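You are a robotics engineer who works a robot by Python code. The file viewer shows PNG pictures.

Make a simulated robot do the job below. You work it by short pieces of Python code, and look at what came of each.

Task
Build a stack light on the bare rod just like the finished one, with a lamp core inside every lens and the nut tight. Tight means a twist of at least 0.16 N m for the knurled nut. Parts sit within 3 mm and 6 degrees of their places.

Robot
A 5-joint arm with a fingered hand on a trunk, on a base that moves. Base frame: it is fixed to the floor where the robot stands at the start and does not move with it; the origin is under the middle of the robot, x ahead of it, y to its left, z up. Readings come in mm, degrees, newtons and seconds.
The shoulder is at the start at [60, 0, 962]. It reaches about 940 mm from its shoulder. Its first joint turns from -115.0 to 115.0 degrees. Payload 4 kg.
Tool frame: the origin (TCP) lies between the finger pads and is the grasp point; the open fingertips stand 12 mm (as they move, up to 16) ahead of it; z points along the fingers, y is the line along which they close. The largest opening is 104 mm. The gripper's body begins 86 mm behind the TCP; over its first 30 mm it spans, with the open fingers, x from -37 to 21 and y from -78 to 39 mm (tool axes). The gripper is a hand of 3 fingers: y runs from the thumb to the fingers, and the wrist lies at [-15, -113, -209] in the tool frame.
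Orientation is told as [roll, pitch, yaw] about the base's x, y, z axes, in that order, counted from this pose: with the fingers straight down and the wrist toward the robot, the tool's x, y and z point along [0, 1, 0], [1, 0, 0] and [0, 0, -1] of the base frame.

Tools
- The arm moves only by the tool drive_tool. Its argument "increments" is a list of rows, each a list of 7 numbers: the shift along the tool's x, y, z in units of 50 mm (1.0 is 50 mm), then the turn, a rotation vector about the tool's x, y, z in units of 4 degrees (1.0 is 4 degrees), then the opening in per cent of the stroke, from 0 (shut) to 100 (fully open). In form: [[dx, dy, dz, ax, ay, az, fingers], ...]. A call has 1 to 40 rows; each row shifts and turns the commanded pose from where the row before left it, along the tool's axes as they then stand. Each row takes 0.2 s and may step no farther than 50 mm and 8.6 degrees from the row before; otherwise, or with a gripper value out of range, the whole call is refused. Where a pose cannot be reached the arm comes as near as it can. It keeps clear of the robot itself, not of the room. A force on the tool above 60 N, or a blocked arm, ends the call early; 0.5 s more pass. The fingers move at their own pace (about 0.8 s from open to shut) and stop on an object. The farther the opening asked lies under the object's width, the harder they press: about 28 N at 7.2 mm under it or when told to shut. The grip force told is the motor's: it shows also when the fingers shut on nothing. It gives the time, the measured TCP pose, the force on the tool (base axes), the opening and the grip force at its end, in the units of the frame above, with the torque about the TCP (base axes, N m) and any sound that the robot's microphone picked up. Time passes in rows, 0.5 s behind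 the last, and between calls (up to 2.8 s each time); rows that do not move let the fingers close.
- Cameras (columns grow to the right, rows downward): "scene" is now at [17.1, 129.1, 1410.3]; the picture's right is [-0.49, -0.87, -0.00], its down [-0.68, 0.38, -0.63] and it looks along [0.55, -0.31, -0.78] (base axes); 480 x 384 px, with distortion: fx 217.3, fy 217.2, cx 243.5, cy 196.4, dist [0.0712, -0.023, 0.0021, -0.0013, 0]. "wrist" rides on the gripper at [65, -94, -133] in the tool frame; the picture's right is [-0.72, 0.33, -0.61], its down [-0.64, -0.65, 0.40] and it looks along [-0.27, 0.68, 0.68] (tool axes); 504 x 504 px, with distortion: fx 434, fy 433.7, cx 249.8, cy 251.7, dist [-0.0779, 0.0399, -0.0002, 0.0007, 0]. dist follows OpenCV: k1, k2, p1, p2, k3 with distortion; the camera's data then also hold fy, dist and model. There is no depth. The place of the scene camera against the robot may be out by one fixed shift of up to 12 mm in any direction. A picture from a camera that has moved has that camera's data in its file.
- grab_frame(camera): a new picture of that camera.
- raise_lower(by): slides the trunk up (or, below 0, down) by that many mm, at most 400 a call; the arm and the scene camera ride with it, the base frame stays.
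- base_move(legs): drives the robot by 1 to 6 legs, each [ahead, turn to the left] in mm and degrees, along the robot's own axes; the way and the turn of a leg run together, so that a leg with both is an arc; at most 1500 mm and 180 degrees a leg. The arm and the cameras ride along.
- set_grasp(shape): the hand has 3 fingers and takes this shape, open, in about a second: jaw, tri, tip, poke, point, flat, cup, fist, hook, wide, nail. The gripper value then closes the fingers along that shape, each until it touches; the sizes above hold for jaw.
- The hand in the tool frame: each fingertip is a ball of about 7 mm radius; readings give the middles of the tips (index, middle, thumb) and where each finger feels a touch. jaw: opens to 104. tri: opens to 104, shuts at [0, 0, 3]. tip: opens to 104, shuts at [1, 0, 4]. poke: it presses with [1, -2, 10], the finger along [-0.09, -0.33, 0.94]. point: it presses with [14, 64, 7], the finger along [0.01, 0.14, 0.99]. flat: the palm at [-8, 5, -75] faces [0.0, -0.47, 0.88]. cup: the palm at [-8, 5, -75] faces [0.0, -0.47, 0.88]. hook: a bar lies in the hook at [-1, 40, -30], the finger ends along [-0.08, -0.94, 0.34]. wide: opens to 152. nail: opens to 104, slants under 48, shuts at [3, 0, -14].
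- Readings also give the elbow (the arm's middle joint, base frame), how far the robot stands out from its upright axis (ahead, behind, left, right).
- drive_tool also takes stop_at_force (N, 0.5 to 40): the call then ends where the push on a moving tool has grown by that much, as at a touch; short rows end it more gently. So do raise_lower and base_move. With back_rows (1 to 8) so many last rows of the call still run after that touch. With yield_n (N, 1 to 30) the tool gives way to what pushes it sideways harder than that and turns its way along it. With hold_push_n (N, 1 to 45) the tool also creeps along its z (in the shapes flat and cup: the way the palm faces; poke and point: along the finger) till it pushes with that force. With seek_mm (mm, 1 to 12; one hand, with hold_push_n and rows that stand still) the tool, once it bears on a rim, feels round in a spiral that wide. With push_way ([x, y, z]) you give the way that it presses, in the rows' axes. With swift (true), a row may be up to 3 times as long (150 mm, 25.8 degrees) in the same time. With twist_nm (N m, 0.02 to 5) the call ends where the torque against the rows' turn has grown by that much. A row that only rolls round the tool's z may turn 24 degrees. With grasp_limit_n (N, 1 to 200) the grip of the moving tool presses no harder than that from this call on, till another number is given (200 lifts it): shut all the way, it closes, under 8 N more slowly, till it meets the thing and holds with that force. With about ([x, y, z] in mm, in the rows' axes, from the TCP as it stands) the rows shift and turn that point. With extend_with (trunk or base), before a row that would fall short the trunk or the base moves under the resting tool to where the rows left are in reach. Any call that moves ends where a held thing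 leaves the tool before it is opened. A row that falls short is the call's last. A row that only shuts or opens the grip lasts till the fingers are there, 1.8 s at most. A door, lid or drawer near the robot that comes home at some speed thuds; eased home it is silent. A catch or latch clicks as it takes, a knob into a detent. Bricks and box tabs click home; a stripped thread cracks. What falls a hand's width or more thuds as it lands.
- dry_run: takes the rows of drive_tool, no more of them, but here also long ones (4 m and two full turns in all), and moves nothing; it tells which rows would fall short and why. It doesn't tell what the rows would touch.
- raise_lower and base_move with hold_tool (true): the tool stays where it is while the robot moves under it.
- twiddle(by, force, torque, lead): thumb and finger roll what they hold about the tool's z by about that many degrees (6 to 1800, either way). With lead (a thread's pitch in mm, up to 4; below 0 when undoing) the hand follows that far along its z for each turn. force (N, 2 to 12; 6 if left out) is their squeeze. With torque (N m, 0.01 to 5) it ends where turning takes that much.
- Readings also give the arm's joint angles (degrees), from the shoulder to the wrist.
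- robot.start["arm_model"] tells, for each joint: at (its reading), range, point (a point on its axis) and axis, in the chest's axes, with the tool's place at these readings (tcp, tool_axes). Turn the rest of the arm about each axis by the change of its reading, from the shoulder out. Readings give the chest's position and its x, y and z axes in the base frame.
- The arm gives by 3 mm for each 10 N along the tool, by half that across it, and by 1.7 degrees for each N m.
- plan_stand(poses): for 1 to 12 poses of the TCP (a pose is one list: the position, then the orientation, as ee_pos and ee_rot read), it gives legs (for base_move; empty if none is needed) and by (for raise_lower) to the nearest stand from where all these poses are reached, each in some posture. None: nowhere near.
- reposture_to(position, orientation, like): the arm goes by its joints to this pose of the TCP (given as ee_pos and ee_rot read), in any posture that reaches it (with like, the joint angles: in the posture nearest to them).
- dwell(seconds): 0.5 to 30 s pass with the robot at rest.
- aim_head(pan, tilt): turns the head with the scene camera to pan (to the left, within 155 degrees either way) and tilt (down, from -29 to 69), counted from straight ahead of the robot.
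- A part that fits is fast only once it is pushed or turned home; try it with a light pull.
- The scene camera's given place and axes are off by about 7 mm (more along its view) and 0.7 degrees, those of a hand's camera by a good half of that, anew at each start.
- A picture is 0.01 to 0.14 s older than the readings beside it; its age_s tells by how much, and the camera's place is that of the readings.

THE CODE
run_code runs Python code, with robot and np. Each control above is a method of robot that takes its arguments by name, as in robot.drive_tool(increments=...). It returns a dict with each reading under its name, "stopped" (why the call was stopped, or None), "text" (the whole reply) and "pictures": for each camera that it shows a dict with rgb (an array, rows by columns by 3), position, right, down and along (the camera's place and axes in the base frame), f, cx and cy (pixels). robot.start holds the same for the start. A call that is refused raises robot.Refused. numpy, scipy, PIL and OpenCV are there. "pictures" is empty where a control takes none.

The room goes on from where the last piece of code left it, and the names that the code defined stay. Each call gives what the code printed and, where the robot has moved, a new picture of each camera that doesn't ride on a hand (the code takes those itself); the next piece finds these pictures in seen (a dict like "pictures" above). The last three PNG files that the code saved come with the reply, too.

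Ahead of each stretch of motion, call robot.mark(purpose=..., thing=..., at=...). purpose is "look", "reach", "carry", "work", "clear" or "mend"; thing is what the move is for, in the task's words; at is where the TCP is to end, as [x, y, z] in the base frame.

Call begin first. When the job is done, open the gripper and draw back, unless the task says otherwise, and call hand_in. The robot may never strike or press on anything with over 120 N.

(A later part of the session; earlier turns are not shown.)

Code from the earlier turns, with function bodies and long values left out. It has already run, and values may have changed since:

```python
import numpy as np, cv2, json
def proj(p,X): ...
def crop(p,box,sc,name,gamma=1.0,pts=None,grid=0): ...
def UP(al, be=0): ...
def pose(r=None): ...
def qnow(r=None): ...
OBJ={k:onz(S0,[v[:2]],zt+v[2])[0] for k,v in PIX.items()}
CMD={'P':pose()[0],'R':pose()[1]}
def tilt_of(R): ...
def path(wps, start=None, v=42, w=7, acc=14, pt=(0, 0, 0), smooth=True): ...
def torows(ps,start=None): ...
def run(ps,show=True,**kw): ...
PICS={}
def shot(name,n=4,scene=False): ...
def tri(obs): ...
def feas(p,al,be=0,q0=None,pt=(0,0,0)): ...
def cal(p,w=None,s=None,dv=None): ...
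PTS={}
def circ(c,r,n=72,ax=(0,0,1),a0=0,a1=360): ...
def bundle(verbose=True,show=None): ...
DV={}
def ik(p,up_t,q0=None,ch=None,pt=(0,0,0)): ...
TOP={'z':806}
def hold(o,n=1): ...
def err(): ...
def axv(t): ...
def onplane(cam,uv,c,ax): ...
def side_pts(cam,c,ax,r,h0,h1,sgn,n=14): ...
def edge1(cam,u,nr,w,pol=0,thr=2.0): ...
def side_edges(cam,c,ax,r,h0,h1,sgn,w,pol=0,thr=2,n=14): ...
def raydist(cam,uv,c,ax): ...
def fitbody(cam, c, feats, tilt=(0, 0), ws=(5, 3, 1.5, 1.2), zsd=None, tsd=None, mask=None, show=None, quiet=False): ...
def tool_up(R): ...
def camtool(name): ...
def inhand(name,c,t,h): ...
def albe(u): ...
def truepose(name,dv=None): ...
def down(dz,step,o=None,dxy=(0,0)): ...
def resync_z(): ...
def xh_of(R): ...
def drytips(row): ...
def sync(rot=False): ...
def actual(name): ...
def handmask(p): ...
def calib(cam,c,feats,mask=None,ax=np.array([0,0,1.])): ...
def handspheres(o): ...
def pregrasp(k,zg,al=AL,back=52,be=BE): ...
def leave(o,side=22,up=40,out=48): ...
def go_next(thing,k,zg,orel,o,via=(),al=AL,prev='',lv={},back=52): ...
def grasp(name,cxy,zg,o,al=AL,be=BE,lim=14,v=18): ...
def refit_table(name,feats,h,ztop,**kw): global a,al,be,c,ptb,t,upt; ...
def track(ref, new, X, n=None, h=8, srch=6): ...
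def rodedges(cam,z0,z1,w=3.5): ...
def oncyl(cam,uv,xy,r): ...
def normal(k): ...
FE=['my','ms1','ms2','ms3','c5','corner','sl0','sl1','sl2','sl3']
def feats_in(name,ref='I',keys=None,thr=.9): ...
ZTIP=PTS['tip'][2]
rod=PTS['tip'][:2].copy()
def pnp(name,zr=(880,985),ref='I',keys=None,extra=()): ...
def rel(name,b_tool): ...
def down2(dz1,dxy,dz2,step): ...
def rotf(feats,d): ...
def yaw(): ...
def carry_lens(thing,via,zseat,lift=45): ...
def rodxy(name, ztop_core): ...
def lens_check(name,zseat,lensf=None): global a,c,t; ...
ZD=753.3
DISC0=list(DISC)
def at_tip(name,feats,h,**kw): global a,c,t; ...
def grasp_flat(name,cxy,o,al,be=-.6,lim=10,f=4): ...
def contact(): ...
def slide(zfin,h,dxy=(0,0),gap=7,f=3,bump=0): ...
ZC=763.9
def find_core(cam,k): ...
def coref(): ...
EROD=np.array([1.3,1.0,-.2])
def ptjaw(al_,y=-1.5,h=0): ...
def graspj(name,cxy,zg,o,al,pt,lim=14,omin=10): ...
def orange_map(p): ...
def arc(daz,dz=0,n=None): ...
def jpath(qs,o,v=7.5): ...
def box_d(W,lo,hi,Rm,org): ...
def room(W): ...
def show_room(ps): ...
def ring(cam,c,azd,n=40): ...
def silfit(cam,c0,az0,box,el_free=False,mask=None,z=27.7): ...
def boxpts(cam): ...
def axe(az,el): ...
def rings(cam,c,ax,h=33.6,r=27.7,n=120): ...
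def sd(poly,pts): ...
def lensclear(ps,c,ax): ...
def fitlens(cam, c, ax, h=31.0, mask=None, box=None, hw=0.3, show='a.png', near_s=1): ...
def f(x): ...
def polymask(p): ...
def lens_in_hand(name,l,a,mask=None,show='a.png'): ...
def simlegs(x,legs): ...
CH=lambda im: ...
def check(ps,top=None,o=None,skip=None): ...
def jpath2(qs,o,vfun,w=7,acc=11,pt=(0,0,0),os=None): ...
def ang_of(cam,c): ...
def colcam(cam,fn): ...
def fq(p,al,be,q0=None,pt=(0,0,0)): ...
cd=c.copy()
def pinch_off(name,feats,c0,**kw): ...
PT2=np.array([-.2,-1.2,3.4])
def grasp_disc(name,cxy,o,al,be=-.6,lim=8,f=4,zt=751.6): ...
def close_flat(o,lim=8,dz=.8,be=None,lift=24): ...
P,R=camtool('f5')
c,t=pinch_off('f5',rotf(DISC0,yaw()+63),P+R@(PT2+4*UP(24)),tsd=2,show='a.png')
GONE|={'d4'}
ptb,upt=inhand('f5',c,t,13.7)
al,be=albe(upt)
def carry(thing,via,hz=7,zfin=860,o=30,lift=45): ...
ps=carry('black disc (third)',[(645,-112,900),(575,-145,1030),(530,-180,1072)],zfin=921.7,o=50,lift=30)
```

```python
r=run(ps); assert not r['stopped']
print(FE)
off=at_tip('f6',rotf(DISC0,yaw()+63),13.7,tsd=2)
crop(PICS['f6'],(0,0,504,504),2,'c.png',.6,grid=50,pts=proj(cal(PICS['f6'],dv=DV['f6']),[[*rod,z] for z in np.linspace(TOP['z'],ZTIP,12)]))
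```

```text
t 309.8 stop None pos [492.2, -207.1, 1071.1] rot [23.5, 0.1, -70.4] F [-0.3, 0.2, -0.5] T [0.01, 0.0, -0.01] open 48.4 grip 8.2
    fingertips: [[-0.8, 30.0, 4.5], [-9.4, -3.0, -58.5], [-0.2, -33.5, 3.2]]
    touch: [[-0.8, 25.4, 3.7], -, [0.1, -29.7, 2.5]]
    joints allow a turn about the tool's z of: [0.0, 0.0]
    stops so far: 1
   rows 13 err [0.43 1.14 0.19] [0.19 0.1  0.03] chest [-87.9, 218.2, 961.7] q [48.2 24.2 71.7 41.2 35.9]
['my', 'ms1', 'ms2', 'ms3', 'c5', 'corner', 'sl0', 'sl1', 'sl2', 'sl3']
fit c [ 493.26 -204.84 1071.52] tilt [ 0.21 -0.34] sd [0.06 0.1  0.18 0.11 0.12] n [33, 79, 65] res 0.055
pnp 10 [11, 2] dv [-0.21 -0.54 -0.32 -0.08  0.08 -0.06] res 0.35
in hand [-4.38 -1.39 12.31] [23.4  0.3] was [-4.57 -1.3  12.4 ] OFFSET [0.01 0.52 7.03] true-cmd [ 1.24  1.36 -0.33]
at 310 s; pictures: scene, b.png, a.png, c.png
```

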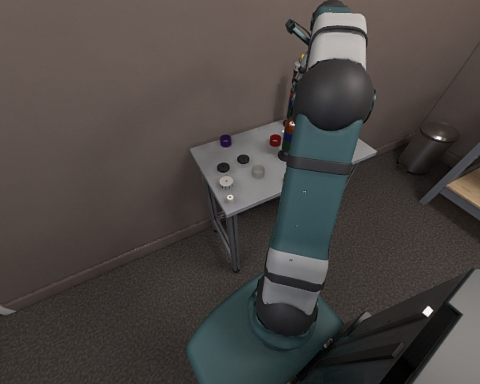

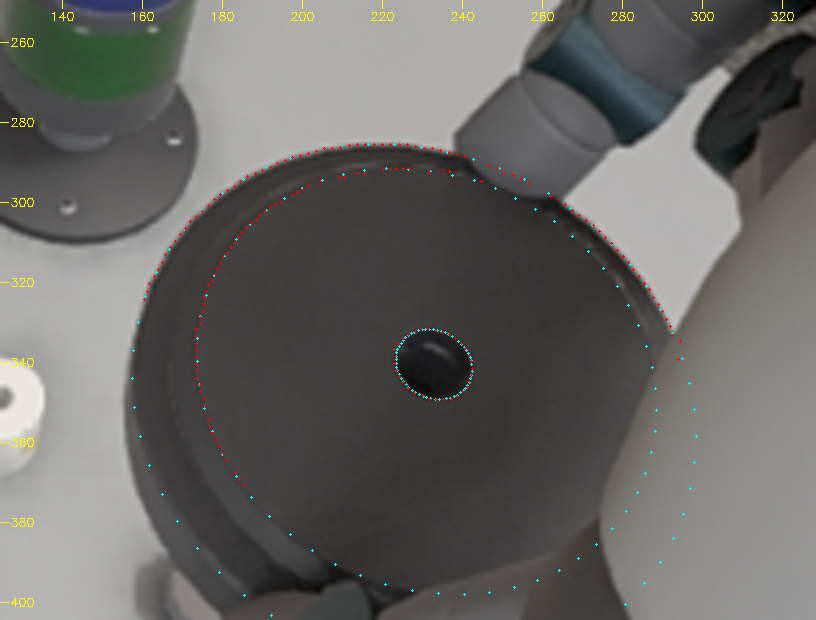

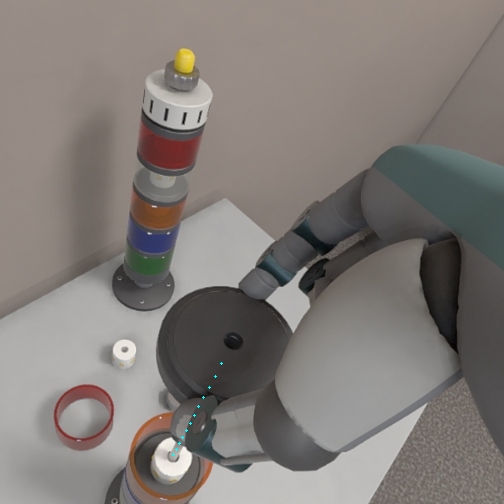

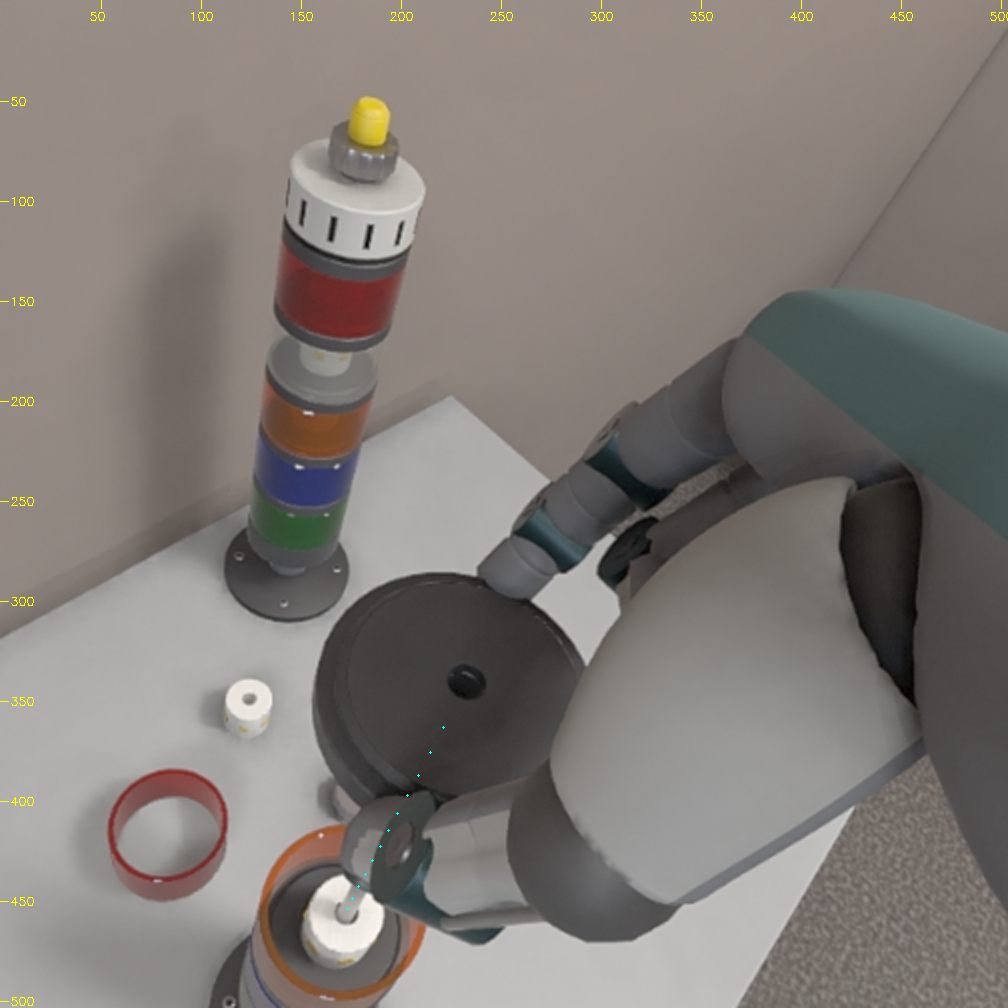

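```python
r=run(down2(5,-off[:2],23,3.5),stop_at_force=3)
if r['stopped']: sync()
p=shot('f7',3); P,R=camtool('f7'); cam=cal(p)
c,t=fitbody(cam,P+R@(ptb+13.7*upt),rotf(DISC0,yaw()+63)[1:],tsd=2,show='b.png'); a=inhand('f7',c,t,13.7); print(a,albe(a[1]))
```

```text
t 312.1 stop None pos [491.4, -209.8, 1043.2] rot [23.3, 0.1, -70.5] F [0.5, 1.0, 0.4] T [-0.03, 0.02, 0.0] open 48.0 grip 8.0
    fingertips: [[-0.8, 30.0, 4.5], [-9.4, -3.0, -58.5], [2.1, -33.6, 2.8]]
    touch: [[0.7, 24.7, 3.9], -, [0.9, -29.4, 2.4]]
    joints allow a turn about the tool's z of: [0.0, 0.0]
    stops so far: 1
   rows 9 err [-0.36 -1.04  0.29] [ 0.12  0.29 -0.05] chest [-87.9, 218.4, 961.7] q [48.4 24.5 75.6 37.  35.7]
fit c [ 493.4  -206.43 1044.6 ] tilt [ 0.49 -0.6 ] sd [0.14 0.2  0.32 0.18 0.16] n [81, 68] res 0.05
(array([-3.59, -1.4 , 12.59]), array([ 0.4 ,  0.01, -0.92])) (np.float64(23.569869170000704), np.float64(0.6813620642375785))
at 312 s; pictures: scene, b.png
```

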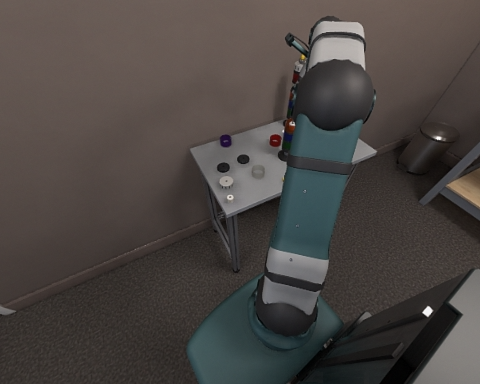

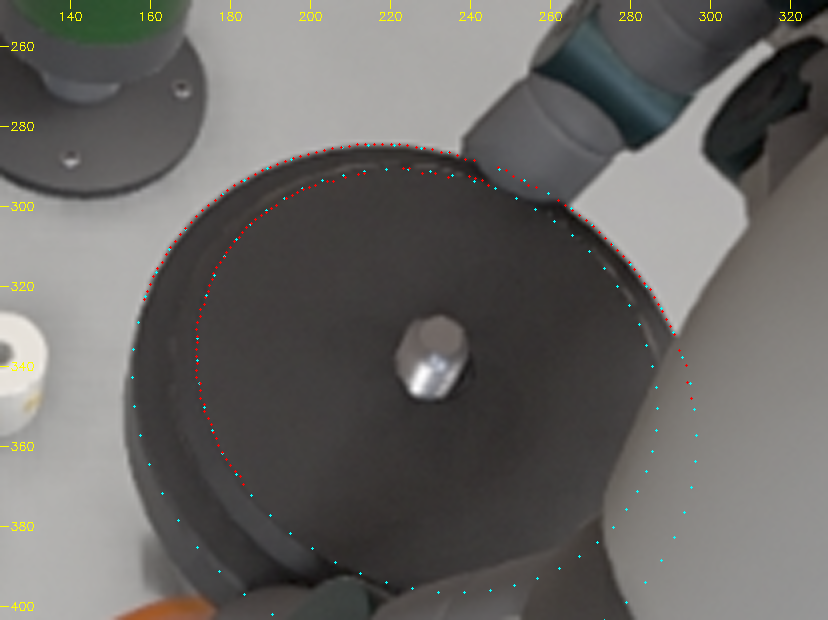

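```python
ptb,upt=a
check(down(122,20),o=50,top=900)
r=slide(921.7,7,dxy=(.4,.7))
p=shot('f8',3); P,R=camtool('f8'); cam=cal(p)
c,t=fitbody(cam,P+R@(ptb+13.7*upt),rotf(DISC0,yaw()+63)[1:],tsd=2,show='b.png')
crop(p,(80,200,400,504),3,'a.png',.6,grid=50)
```

```text
clear rod [19, 17, 17, 17, 17, 17, 10] model 176.0 wall 257.0 {}
t 313.8 stop None pos [492.0, -208.6, 929.4] rot [23.4, 0.2, -70.4] F [0.7, -0.6, -0.2] T [-0.01, 0.01, 0.01] open 47.5 grip 7.8
    fingertips: [[-0.8, 30.0, 4.5], [-9.4, -3.0, -58.5], [-0.3, -34.0, 3.4]]
    touch: [[-0.1, 25.6, 4.4], -, [0.1, -28.5, 3.2]]
    joints allow a turn about the tool's z of: [0.0, 0.0]
    stops so far: 1
   rows 6 err [-0.16 -0.54  0.7 ] [0.25 0.23 0.  ] chest [-87.9, 218.3, 961.7] q [48.3 28.9 87.7 20.6 35.8]
t 315.7 stop stopped in row 7: the force on the tool changed by as much as was asked; the commanded pose now lies on the row's line, as far along as the tool got pos [493.3, -208.0, 921.3] rot [23.4, 0.2, -70.4] F [0.4, 0.1, 0.5] T [0.03, 0.0, -0.02] open 47.5 grip 8.3
    fingertips: [[-0.8, 30.0, 4.5], [-9.4, -3.0, -58.5], [-0.3, -34.0, 3.4]]
    touch: [[2.0, 24.5, 3.7], -, [-0.2, -28.9, 2.8]]
    joints allow a turn about the tool's z of: [0.0, 0.0]
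    stops so far: 1
    stopped in row 7: the force on the tool changed by as much as was asked; the commanded pose now lies on the row's line, as far along as the tool got
   rows 7 err [1.14 0.06 6.6 ] [ 0.25  0.23 -0.02] chest [-88.0, 218.3, 961.7] q [48.2 29.5 88.3 19.4 35.8]
seated at 921.3 expected 921.7
fit c [ 494.64 -206.54  921.93] tilt [-0.32 -0.36] sd [0.14 0.21 0.35 0.17 0.18] n [76, 63] res 0.036
at 316 s; pictures: scene, b.png, a.png
```

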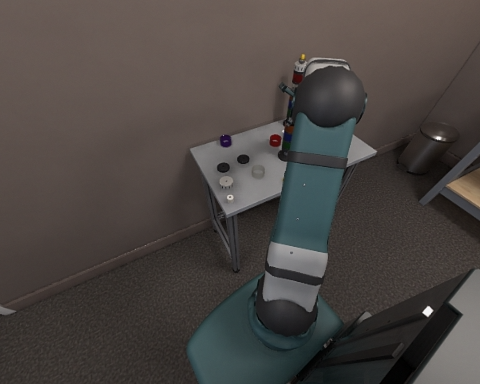

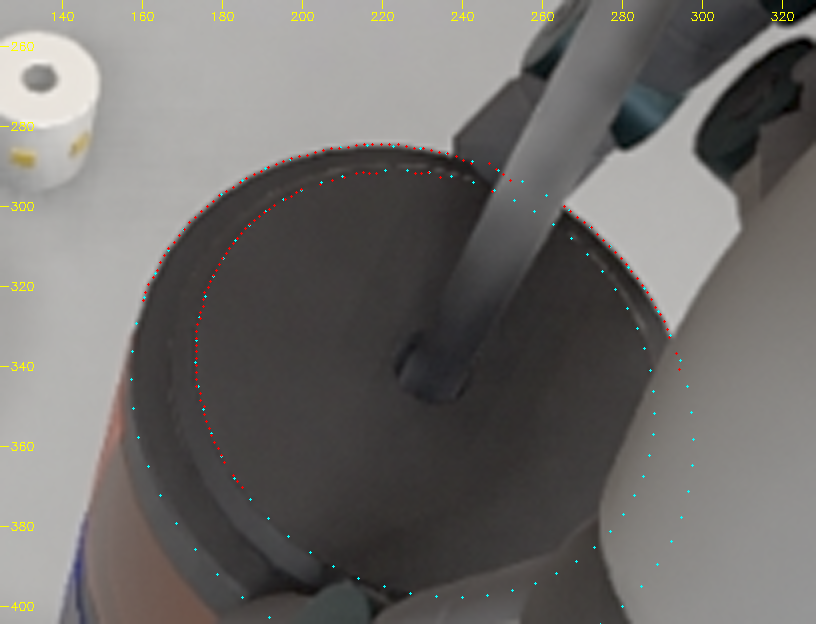

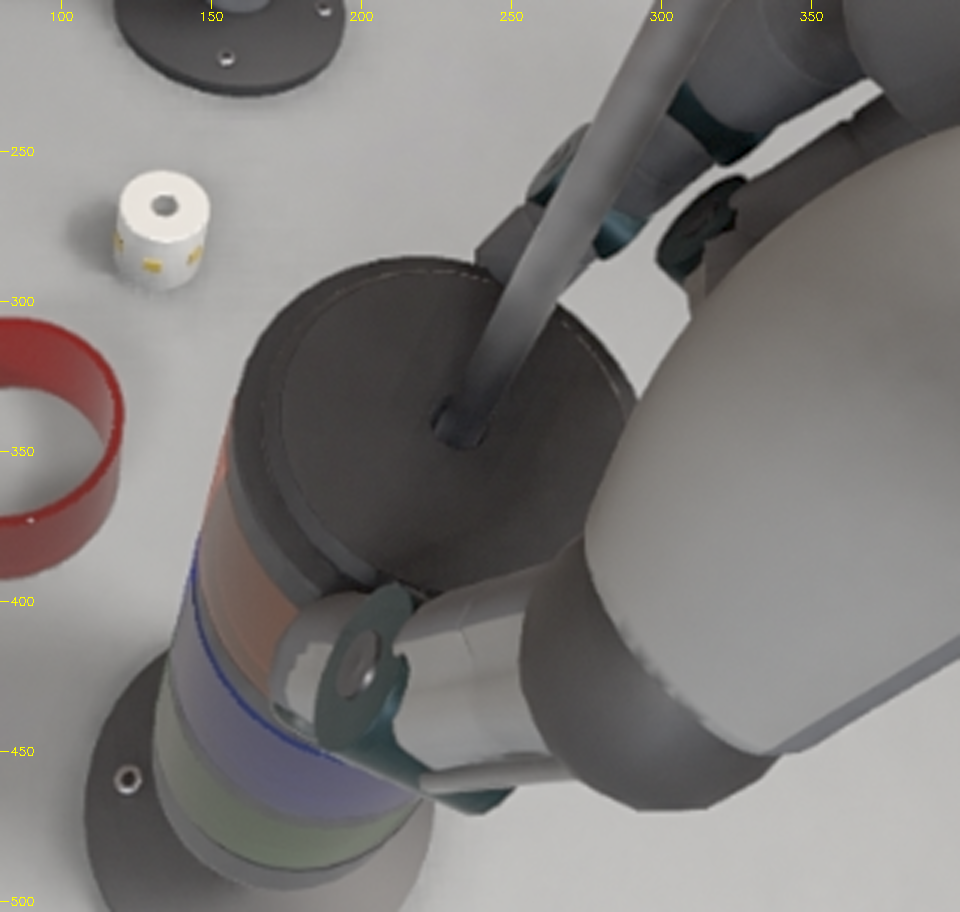

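```python
TOP['z']=922
for al_ in(22,24,26):
    for z in(758,810):
        try: print(al_,z,feas((*OBJ['c1'][:2],z),al_,0,np.array([10,20,130,0,30.]),PT2)[2])
        except Exception as e: print(al_,z,e)
o0=CMD['o']
ps,pg=go_next('core','c1',757,70,55,via=[(425,-175,955,23,0,66),(395,-60,905,23,0,60),(384,70,835,23,0,56)],al=23,back=48,lv=dict(side=26,up=30,out=46))
CMD['o']=o0; print(len(ps),pg)
print(robot.dry_run(increments=torows(ps))['text'][:300])
```

```text
22 758 [ 21.88  17.16 144.69 -24.08  33.88]
22 810 [ 21.88   6.9  144.23 -13.37  33.88]
24 758 [ 22.02  17.47 145.43 -26.06  36.5 ]
24 810 [ 22.02   6.99 145.08 -15.22  36.5 ]
26 758 [ 22.14  17.86 146.17 -28.16  39.03]
26 810 [ 22.14   7.12 145.94 -17.2   39.03]
clear rod [6, 18, 29, 36, 53, 75, 98, 128, 160, 194, 227, 249, 260] model 180.0 wall 264.0 {}
14 [376.72 124.71 803.62]
every row is in reach
fingertips at the last pose, as now bent (base frame): [[399.0, 104.0, 799.0], [352.0, 105.0, 853.0], [354.0, 150.0, 800.0]]
at 316 s; pictures: scene
```

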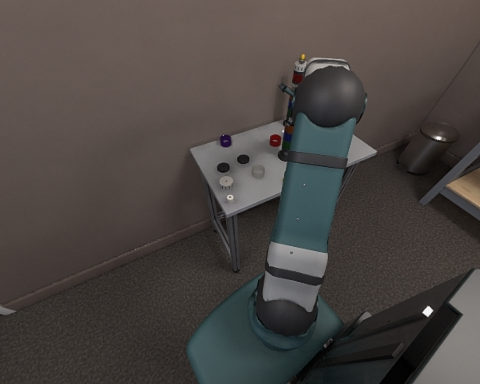

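```python
robot.mark(purpose='clear',thing='black disc (third)',at=[float(v) for v in ps[3][0]])
r=run(ps[:1],show=False); assert not r['stopped']
robot.mark(purpose='reach',thing='lamp core (fourth)',at=[*map(float,OBJ['c1'][:2]),757.])
r=run(ps[1:]); assert not r['stopped']
p=shot('f9',scene=True); cam=cal(p)
crop(p,(0,0,504,504),2,'a.png',.8,grid=50,pts=proj(cam,circ(np.r_[OBJ['c1'][:2],ZC],12.45,30)))
cc,tc=fitbody(cam,np.r_[OBJ['c1'][:2],ZC],coref(),ws=(6,4,2,1.5,1.2),zsd=.3,tsd=.2,show='b.png')
print(camtool('f9')[0]-CMD['P'],actual('f9')-CMD['P'])
```

```text
t 320.0 stop None pos [376.4, 123.0, 803.1] rot [22.9, -0.3, -45.7] F [-0.3, 0.9, -0.5] T [0.01, -0.01, -0.01] open 58.0 grip 0.1
    fingertips: [[-0.6, 35.8, 4.1], [-8.9, -3.9, -46.7], [0.0, -35.8, 2.9]]
    joints allow a turn about the tool's z of: [0.0, 0.0]
    stops so far: 1
   rows 13 err [-0.32 -1.71 -0.52] [-0.28 -0.14  0.04] chest [-88.0, 218.3, 961.7] q [ 24.3   7.8 146.6 -17.3  34.9]
fit c [387.77 138.17 764.  ] tilt [0.2  0.01] sd [0.1  0.08 0.23 0.19 0.18] n [72, 34] res 0.075
[-1.48 -1.99 -0.23] [-0.9  -1.85 -0.37]
at 320 s; pictures: scene, a.png, b.png
```

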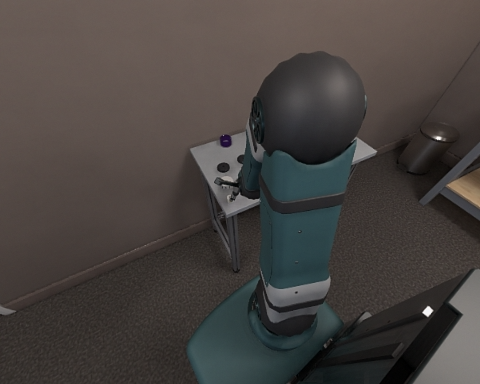

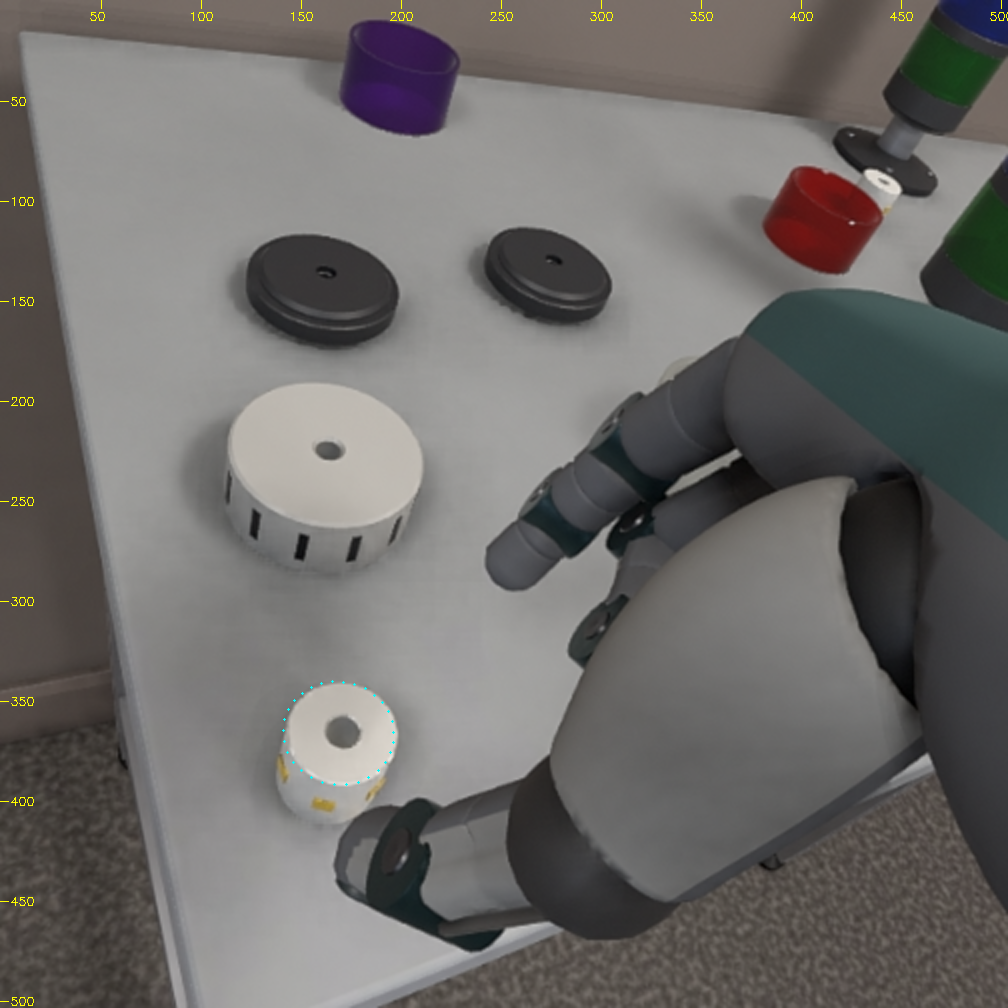

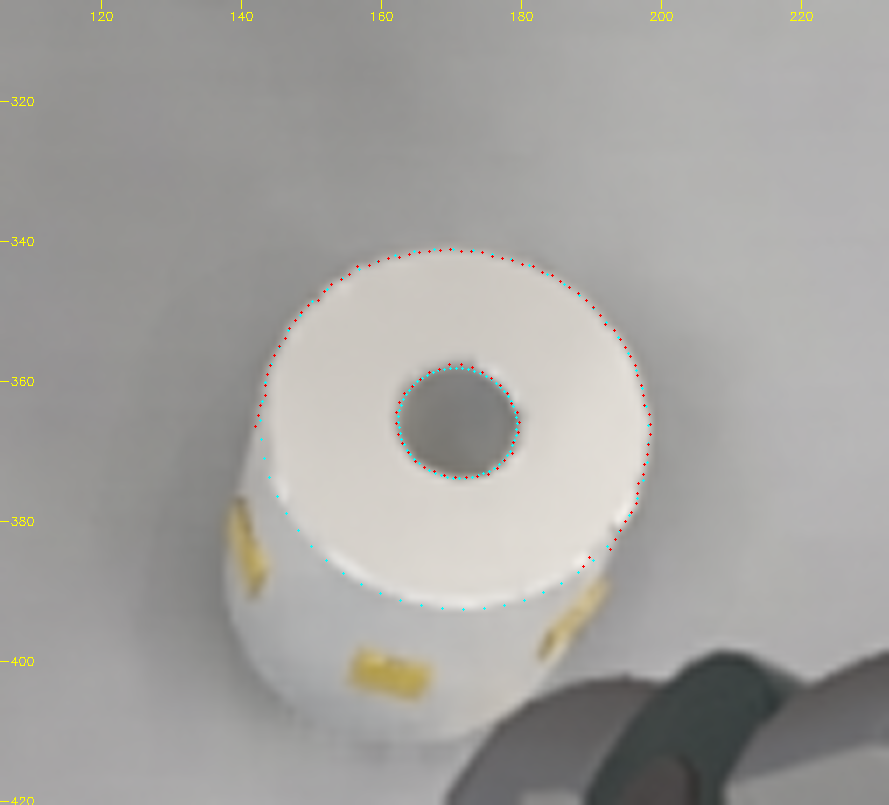

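```python
def approach(name,cxy,zg,o,al,be=0,pt=PT2):
    e=camtool(name)[0]-CMD['P']; ez=(actual(name)-CMD['P'])[2]*.5
    r=run(path([(cxy[0]-e[0],cxy[1]-e[1],zg-ez,al,be,o,18)],pt=pt,acc=9),show=False); assert not r['stopped']
def pinch_err(name,c):
    P,R=camtool(name); xh=xh_of(R); ft=np.array(PICS[name]['r']['fingertips']); e=xh@(c-(P+R@PT2)); print('centre off the pinch line',e.round(2),'y',(R.T@(c-P))[1].round(1)); return e
approach('f9',cc,756,40,23)
p=shot('g1',3); cam=cal(p); P,R=camtool('g1')
c,t=fitbody(cam,np.r_[cc[:2],ZC+(P-actual('g1'))[2]],coref(),ws=(6,4,2,1.5,1.2),zsd=.3,tsd=.2,show='b.png')
e=pinch_err('g1',c)
if abs(e)<1.1:
    r=run(hold(0),grasp_limit_n=7); assert not r['stopped'] and 15<r['opening']<30
```

```text
fit c [389.12 139.05 763.36] tilt [-0.13  0.02] sd [0.1  0.1  0.2  0.18 0.17] n [73, 34] res 0.062
centre off the pinch line -0.87 y -0.6
t 322.6 stop None pos [389.7, 137.1, 758.0] rot [23.0, -0.1, -43.5] F [0.8, 0.4, 0.2] T [-0.03, 0.01, 0.01] open 22.8 grip 7.0
    mean force: [-0.26, -0.13, 0.0]
    fingertips: [[-0.6, 16.8, 4.3], [-9.0, -4.4, -48.8], [0.0, -18.8, 2.5]]
    touch: [[-1.9, 11.3, 2.7], -, [-1.2, -13.6, 2.2]]
    joints allow a turn about the tool's z of: [0.0, 0.0]
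    stops so far: 1
   rows 1 err [ 0.37 -1.4  -1.39] [-0.07 -0.07 -0.06] chest [-87.9, 218.3, 961.7] q [ 21.9  18.  145.  -25.9  35.1]
at 323 s; pictures: scene, b.png
```

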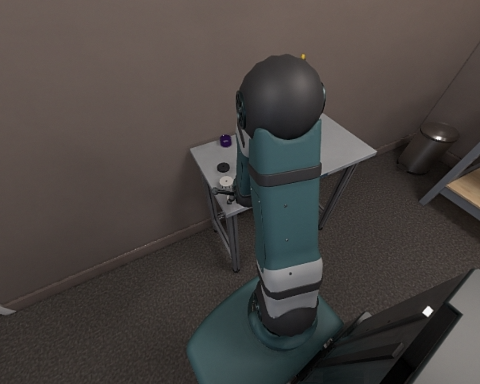

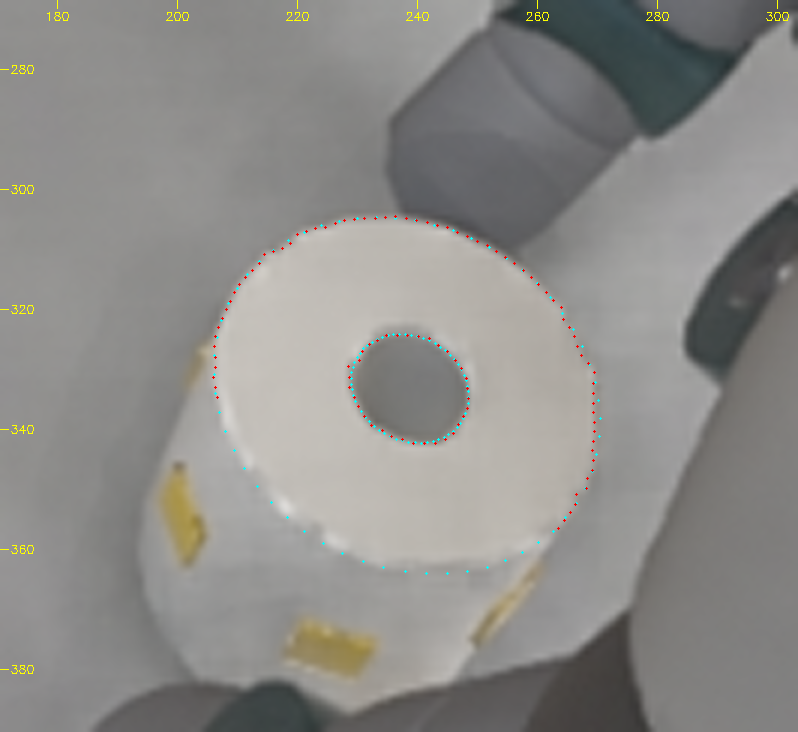

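```python
p=shot('g2',3); cam=cal(p); P,R=camtool('g2')
c,t=fitbody(cam,np.r_[c[:2],ZC+(P-actual('g2'))[2]],coref(),ws=(4,2,1.5,1.2),zsd=.2,tsd=.3,show='b.png'); pinch_err('g2',c)
ptb,upt=inhand('g2',c,t,25); al,be=albe(upt); print(ptb,al,be); zpick=pose()[0][2]
GONE|={'c1'}
ps=carry('lamp core (fourth)',[(420,80,850),(450,-30,980),(472,-140,1066)],zfin=zpick+62+120,o=25,lift=35)
print(robot.dry_run(increments=torows(ps))['text'][:200])
```

```text
fit c [388.89 138.4  763.66] tilt [-0.35 -0.14] sd [0.08 0.08 0.16 0.23 0.23] n [68, 29] res 0.063
centre off the pinch line -1.69 y -0.4
[-7.73 -0.37 17.21] 22.629714778624688 -0.02125214313598531
clear rod [265, 262, 249, 225, 204, 182, 164, 152, 126, 98, 78, 66, 39, 23, 24, 19] model 188.0 wall 259.0 {}
[(97, 6), (59, 15), (27, 16), (6, 16), (1, 7)] 16
every row is in reach
fingertips at the last pose, as now bent (base frame): [[499.0, -221.0, 1072.0], [465.0, -213.0, 1118.0], [486.0, -189.0, 1074.0]]
at 323 s; pictures: scene, b.png
```

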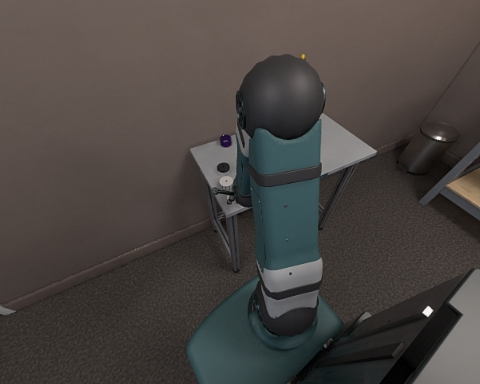

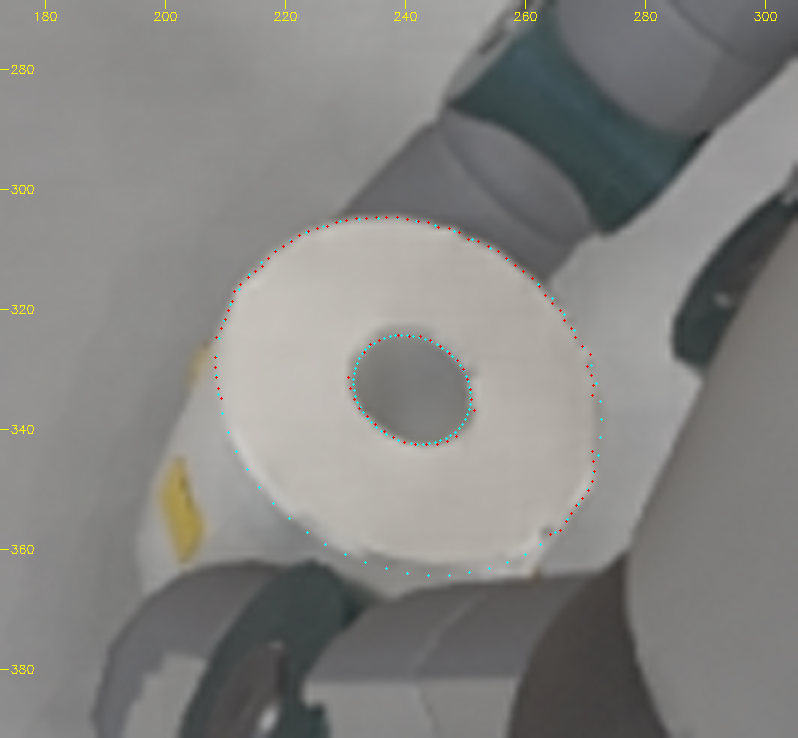

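```python
r=run(down(-16,8,dxy=(1,-1))); assert not r['stopped']
p=shot('g3',3); cam=cal(p); P,R=camtool('g3')
c,t=fitbody(cam,P+R@(ptb+25*upt),coref(),ws=(4,2,1.5,1.2),zsd=.3,tsd=1,show='b.png'); pinch_err('g3',c)
a=inhand('g3',c,t,25); print(a,albe(a[1]),ptb)
```

```text
t 323.5 stop None pos [389.8, 137.2, 775.9] rot [22.9, 0.0, -43.4] F [-0.5, -1.0, -0.3] T [0.0, 0.01, -0.04] open 22.2 grip 7.2
    fingertips: [[-0.6, 16.8, 4.3], [-8.3, -2.2, -57.0], [0.0, -18.8, 2.5]]
    touch: [[-0.7, 11.3, 2.9], -, [-1.2, -12.9, 1.4]]
    joints allow a turn about the tool's z of: [0.0, 0.0]
    stops so far: 1
   rows 2 err [-0.53 -0.3   0.51] [-0.07  0.07  0.14] chest [-87.7, 218.3, 961.7] q [ 22.   14.7 144.9 -22.3  35. ]
fit c [388.6  135.5  781.14] tilt [-0.21 -0.11] sd [0.12 0.11 0.24 0.34 0.34] n [68, 25] res 0.058
centre off the pinch line -2.06 y -0.0
(array([-8.11,  0.02, 17.13]), array([ 0.38, -0.  , -0.92])) (np.float64(22.619568626127325), np.float64(-0.04326580151877739)) [-7.73 -0.37 17.21]
at 323 s; pictures: scene, b.png
```

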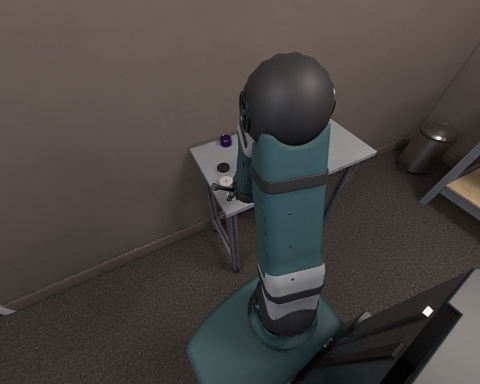

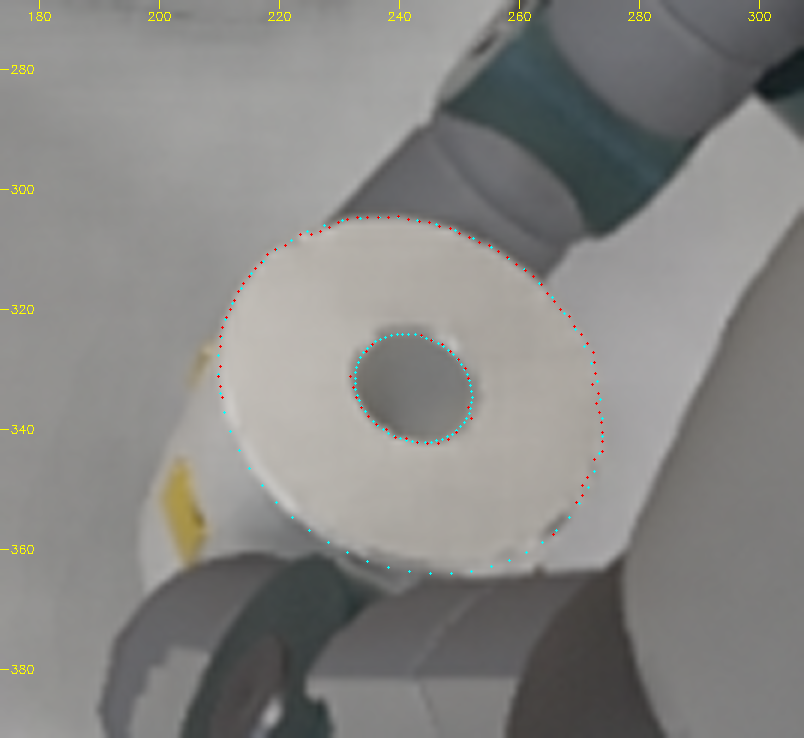

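```python
ptb,upt=a
r=run(hold(0),grasp_limit_n=4); assert not r['stopped']
for nm in('g4','g5'):
    p=shot(nm,6); cam=cal(p); P,R=camtool(nm)
    c,t=fitbody(cam,P+R@(ptb+25*upt),coref(),ws=(4,2,1.5,1.2),zsd=.3,tsd=1,show='b.png'); pinch_err(nm,c)
    a=inhand(nm,c,t,25); print(a,albe(a[1]))
print(robot.grab_frame(camera='wrist').keys())
```

```text
t 324.2 stop None pos [389.6, 137.4, 775.9] rot [22.9, 0.0, -43.4] F [0.2, 0.5, -0.6] T [0.02, 0.03, 0.01] open 20.0 grip 3.6
    mean force: [-0.07, 0.06, 0.09]
    fingertips: [[-0.6, 16.8, 4.3], [-8.0, -1.8, -58.1], [0.0, -19.0, 3.2]]
    touch: [[-1.0, 11.5, 2.8], -, [-0.2, -13.8, 3.1]]
    joints allow a turn about the tool's z of: [0.0, 0.0]
    stops so far: 1
   rows 1 err [-0.73 -0.1   0.51] [-0.07  0.07  0.14] chest [-87.9, 218.3, 961.7] q [ 21.9  14.7 144.9 -22.3  35.1]
fit c [388.81 135.86 781.23] tilt [ 0.8  -0.66] sd [0.11 0.11 0.23 0.35 0.33] n [67, 31] res 0.066
centre off the pinch line -1.69 y 0.2
(array([-7.86, -0.3 , 17.14]), array([ 0.39,  0.02, -0.92])) (np.float64(22.923747750708845), np.float64(1.0799408040697127))
fit c [388.8  135.86 781.25] tilt [ 0.81 -0.67] sd [0.11 0.11 0.23 0.34 0.33] n [67, 31] res 0.065
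centre off the pinch line -1.7 y 0.2
(array([-7.86, -0.32, 17.12]), array([ 0.39,  0.02, -0.92])) (np.float64(22.925042515365323), np.float64(1.0919603646416023))
dict_keys(['stopped', 'text', 'taken', 'pictures'])
at 324 s; pictures: scene, b.png
```

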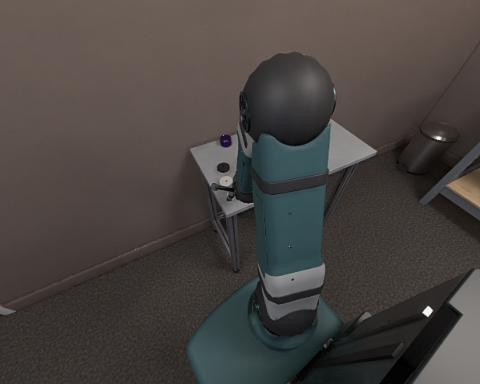

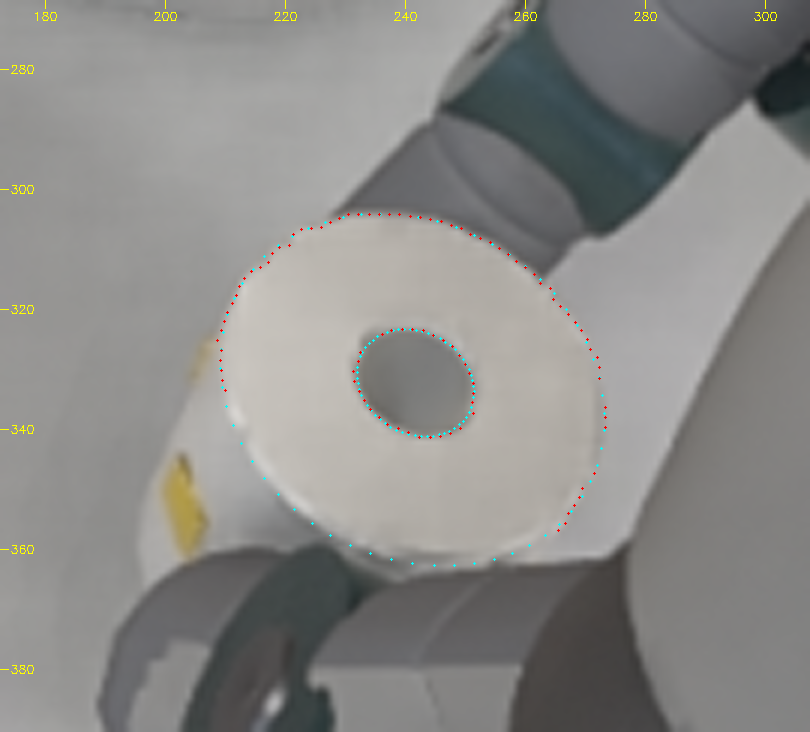

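```python
ptb,upt=a; al,be=22.8,.4
ps=carry('lamp core (fourth)',[(420,80,850),(450,-30,980),(472,-140,1066)],zfin=zpick+62+120,o=25,lift=22)
r=run(ps); assert not r['stopped']
off=at_tip('g6',coref(),25,tsd=1,zsd=.4)
```

```text
clear rod [263, 256, 237, 213, 191, 170, 155, 134, 104, 82, 69, 43, 23, 24, 18] model 188.0 wall 259.0 {}
[(102, 3), (64, 15), (29, 16), (6, 16), (1, 7)] 15
t 327.8 stop None pos [492.7, -206.8, 1077.3] rot [22.9, -0.6, -69.3] F [-0.7, -0.4, -0.9] T [0.01, 0.02, -0.03] open 23.0 grip 3.9
    fingertips: [[-0.7, 15.5, 3.1], [-8.3, -3.6, -55.5], [1.2, -18.9, 3.2]]
    touch: [[-1.3, 12.6, 3.0], -, [-0.8, -12.1, 3.0]]
    joints allow a turn about the tool's z of: [0.0, 0.0]
    stops so far: 1
   rows 15 err [-0.01 -0.06  0.76] [-0.15 -0.16  0.1 ] chest [-87.9, 218.3, 961.7] q [48.1 24.2 70.8 41.8 34.6]
fit c [ 493.12 -207.9  1083.15] tilt [-0.43  0.87] sd [0.07 0.18 0.27 0.39 0.32] n [67, 30] res 0.068
pnp 10 [21, 13] dv [ 0.3   1.85 -0.36  0.16  0.08  0.  ] res 0.43
in hand [-7.88  0.42 17.31] [22.6 -0.3] was [-7.86 -0.32 17.12] OFFSET [ 0.06 -0.19  6.99] true-cmd [ 1.08  1.51 -0.03]
at 328 s; pictures: scene, b.png, a.png
```

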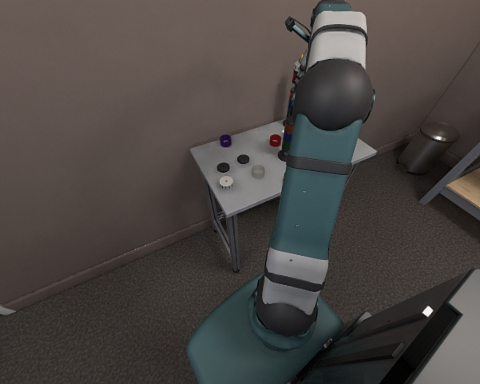

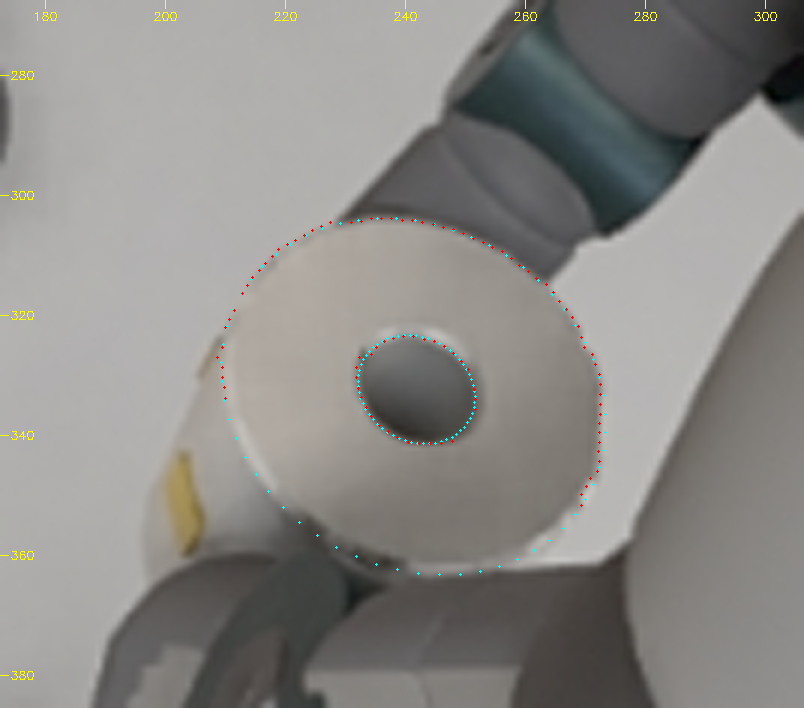

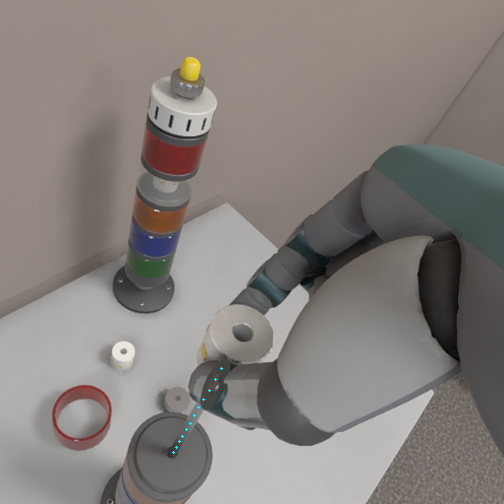

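```python
r=run(down(38,4),stop_at_force=2.5)
if r['stopped']: sync()
p=shot('g7',3); P,R=camtool('g7'); cam=cal(p)
c,t=fitbody(cam,P+R@(ptb+25*upt),coref()[:1],tsd=1,zsd=.3,show='b.png'); a=inhand('g7',c,t,25); print(a,albe(a[1]))
```

```text
t 330.1 stop None pos [492.8, -206.5, 1037.5] rot [22.8, -0.5, -69.3] F [0.0, 0.3, -0.4] T [-0.05, 0.02, 0.02] open 22.5 grip 3.9
    fingertips: [[-0.7, 15.5, 3.1], [-8.3, -3.6, -55.5], [0.3, -19.1, 3.2]]
    touch: [[-1.7, 11.6, 2.7], -, [-0.3, -13.0, 2.7]]
    joints allow a turn about the tool's z of: [0.0, 0.0]
    stops so far: 1
   rows 10 err [ 0.09  0.24 -1.04] [-0.09 -0.04  0.1 ] chest [-87.8, 218.2, 961.7] q [48.1 24.4 76.7 35.9 34.6]
fit c [ 492.52 -205.9  1044.1 ] tilt [ 0.9  -0.18] sd [0.09 0.2  0.26 0.55 0.48] n [72] res 0.076
(array([-8.5 ,  0.28, 17.58]), array([ 0.4 ,  0.02, -0.92])) (np.float64(23.521232564250194), np.float64(1.0158293382872312))
at 330 s; pictures: scene, b.png
```

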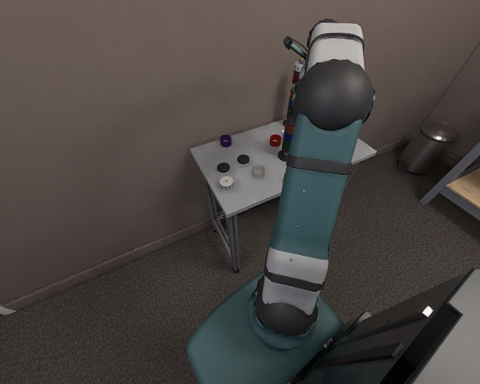

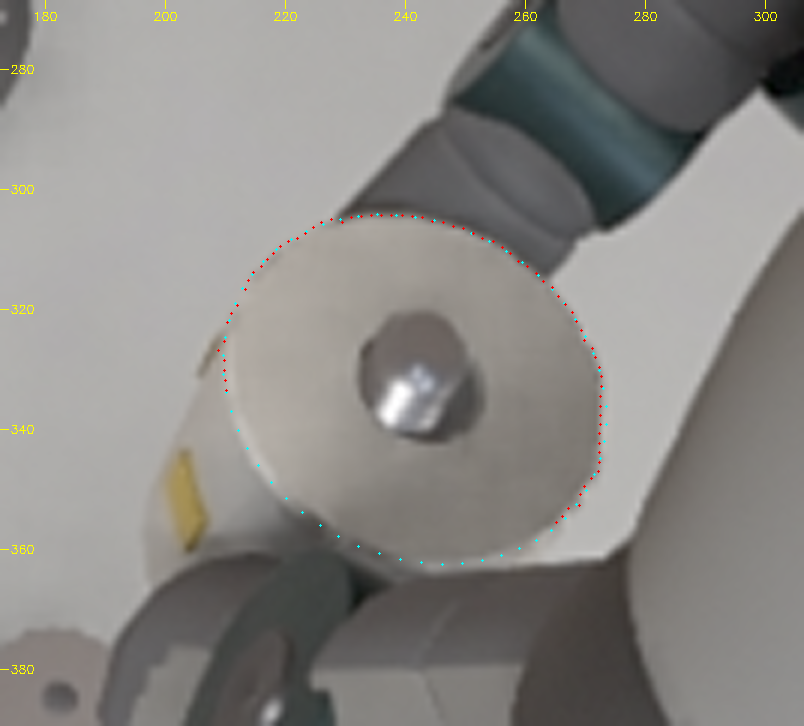

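```python
r=slide(940.3,12,dxy=(.5,.2),f=2.5)
p=shot('g8',3); P,R=camtool('g8'); cam=cal(p)
c,t=fitbody(cam,P+R@(ptb+25*upt),coref()[:1],tsd=1,zsd=.5,show='b.png')
TOP['z']=922
o0=CMD['o']
ps,pg=go_next('clear','clear',760,48,80,via=[(418,-170,960,24,0,60),(418,-85,880,24,0,78)],al=24,back=52,lv=dict(side=26,up=25,out=42))
CMD['o']=o0; print(len(ps),pg)
```

```text
t 331.7 stop None pos [493.5, -206.5, 946.6] rot [22.8, -0.5, -69.3] F [0.7, 0.8, -0.9] T [0.02, 0.01, -0.01] open 22.5 grip 3.9
    fingertips: [[-0.7, 15.5, 3.1], [-8.3, -3.6, -55.5], [0.3, -19.1, 3.2]]
    touch: [[-1.0, 12.5, 3.8], -, [-0.8, -13.0, 3.2]]
    joints allow a turn about the tool's z of: [0.0, 0.0]
    stops so far: 1
   rows 6 err [ 0.3   0.04 -0.7 ] [-0.09 -0.04  0.06] chest [-87.9, 218.3, 961.7] q [48.1 27.8 86.4 22.7 34.6]
t 333.4 stop stopped in row 6: the force on the tool changed by as much as was asked; the commanded pose now lies on the row's line, as far along as the tool got pos [493.5, -205.8, 939.6] rot [22.8, -0.5, -69.3] F [0.7, 1.1, 1.5] T [0.03, -0.01, 0.0] open 22.5 grip 4.1
    fingertips: [[-0.7, 15.5, 3.1], [-8.3, -3.6, -55.5], [0.3, -19.1, 3.2]]
    touch: [[-1.0, 10.9, 3.8], -, [-0.2, -13.1, 2.8]]
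    joints allow a turn about the tool's z of: [0.0, 0.0]
    stops so far: 1
    stopped in row 6: the force on the tool changed by as much as was asked; the commanded pose now lies on the row's line, as far along as the tool got
   rows 7 err [0.3  0.74 6.3 ] [-0.09 -0.04  0.06] chest [-87.9, 218.4, 961.7] q [48.1 28.3 87.  21.7 34.6]
seated at 939.6 expected 940.3
fit c [ 493.13 -207.47  947.39] tilt [-0.49  0.02] sd [0.07 0.19 0.26 0.45 0.56] n [62] res 0.064
clear rod [12, 25, 37, 37, 34, 42, 54, 66, 73, 76] model 182.0 wall 267.0 {}
11 [438.06 -40.26 809.95]
at 333 s; pictures: scene, b.png
```

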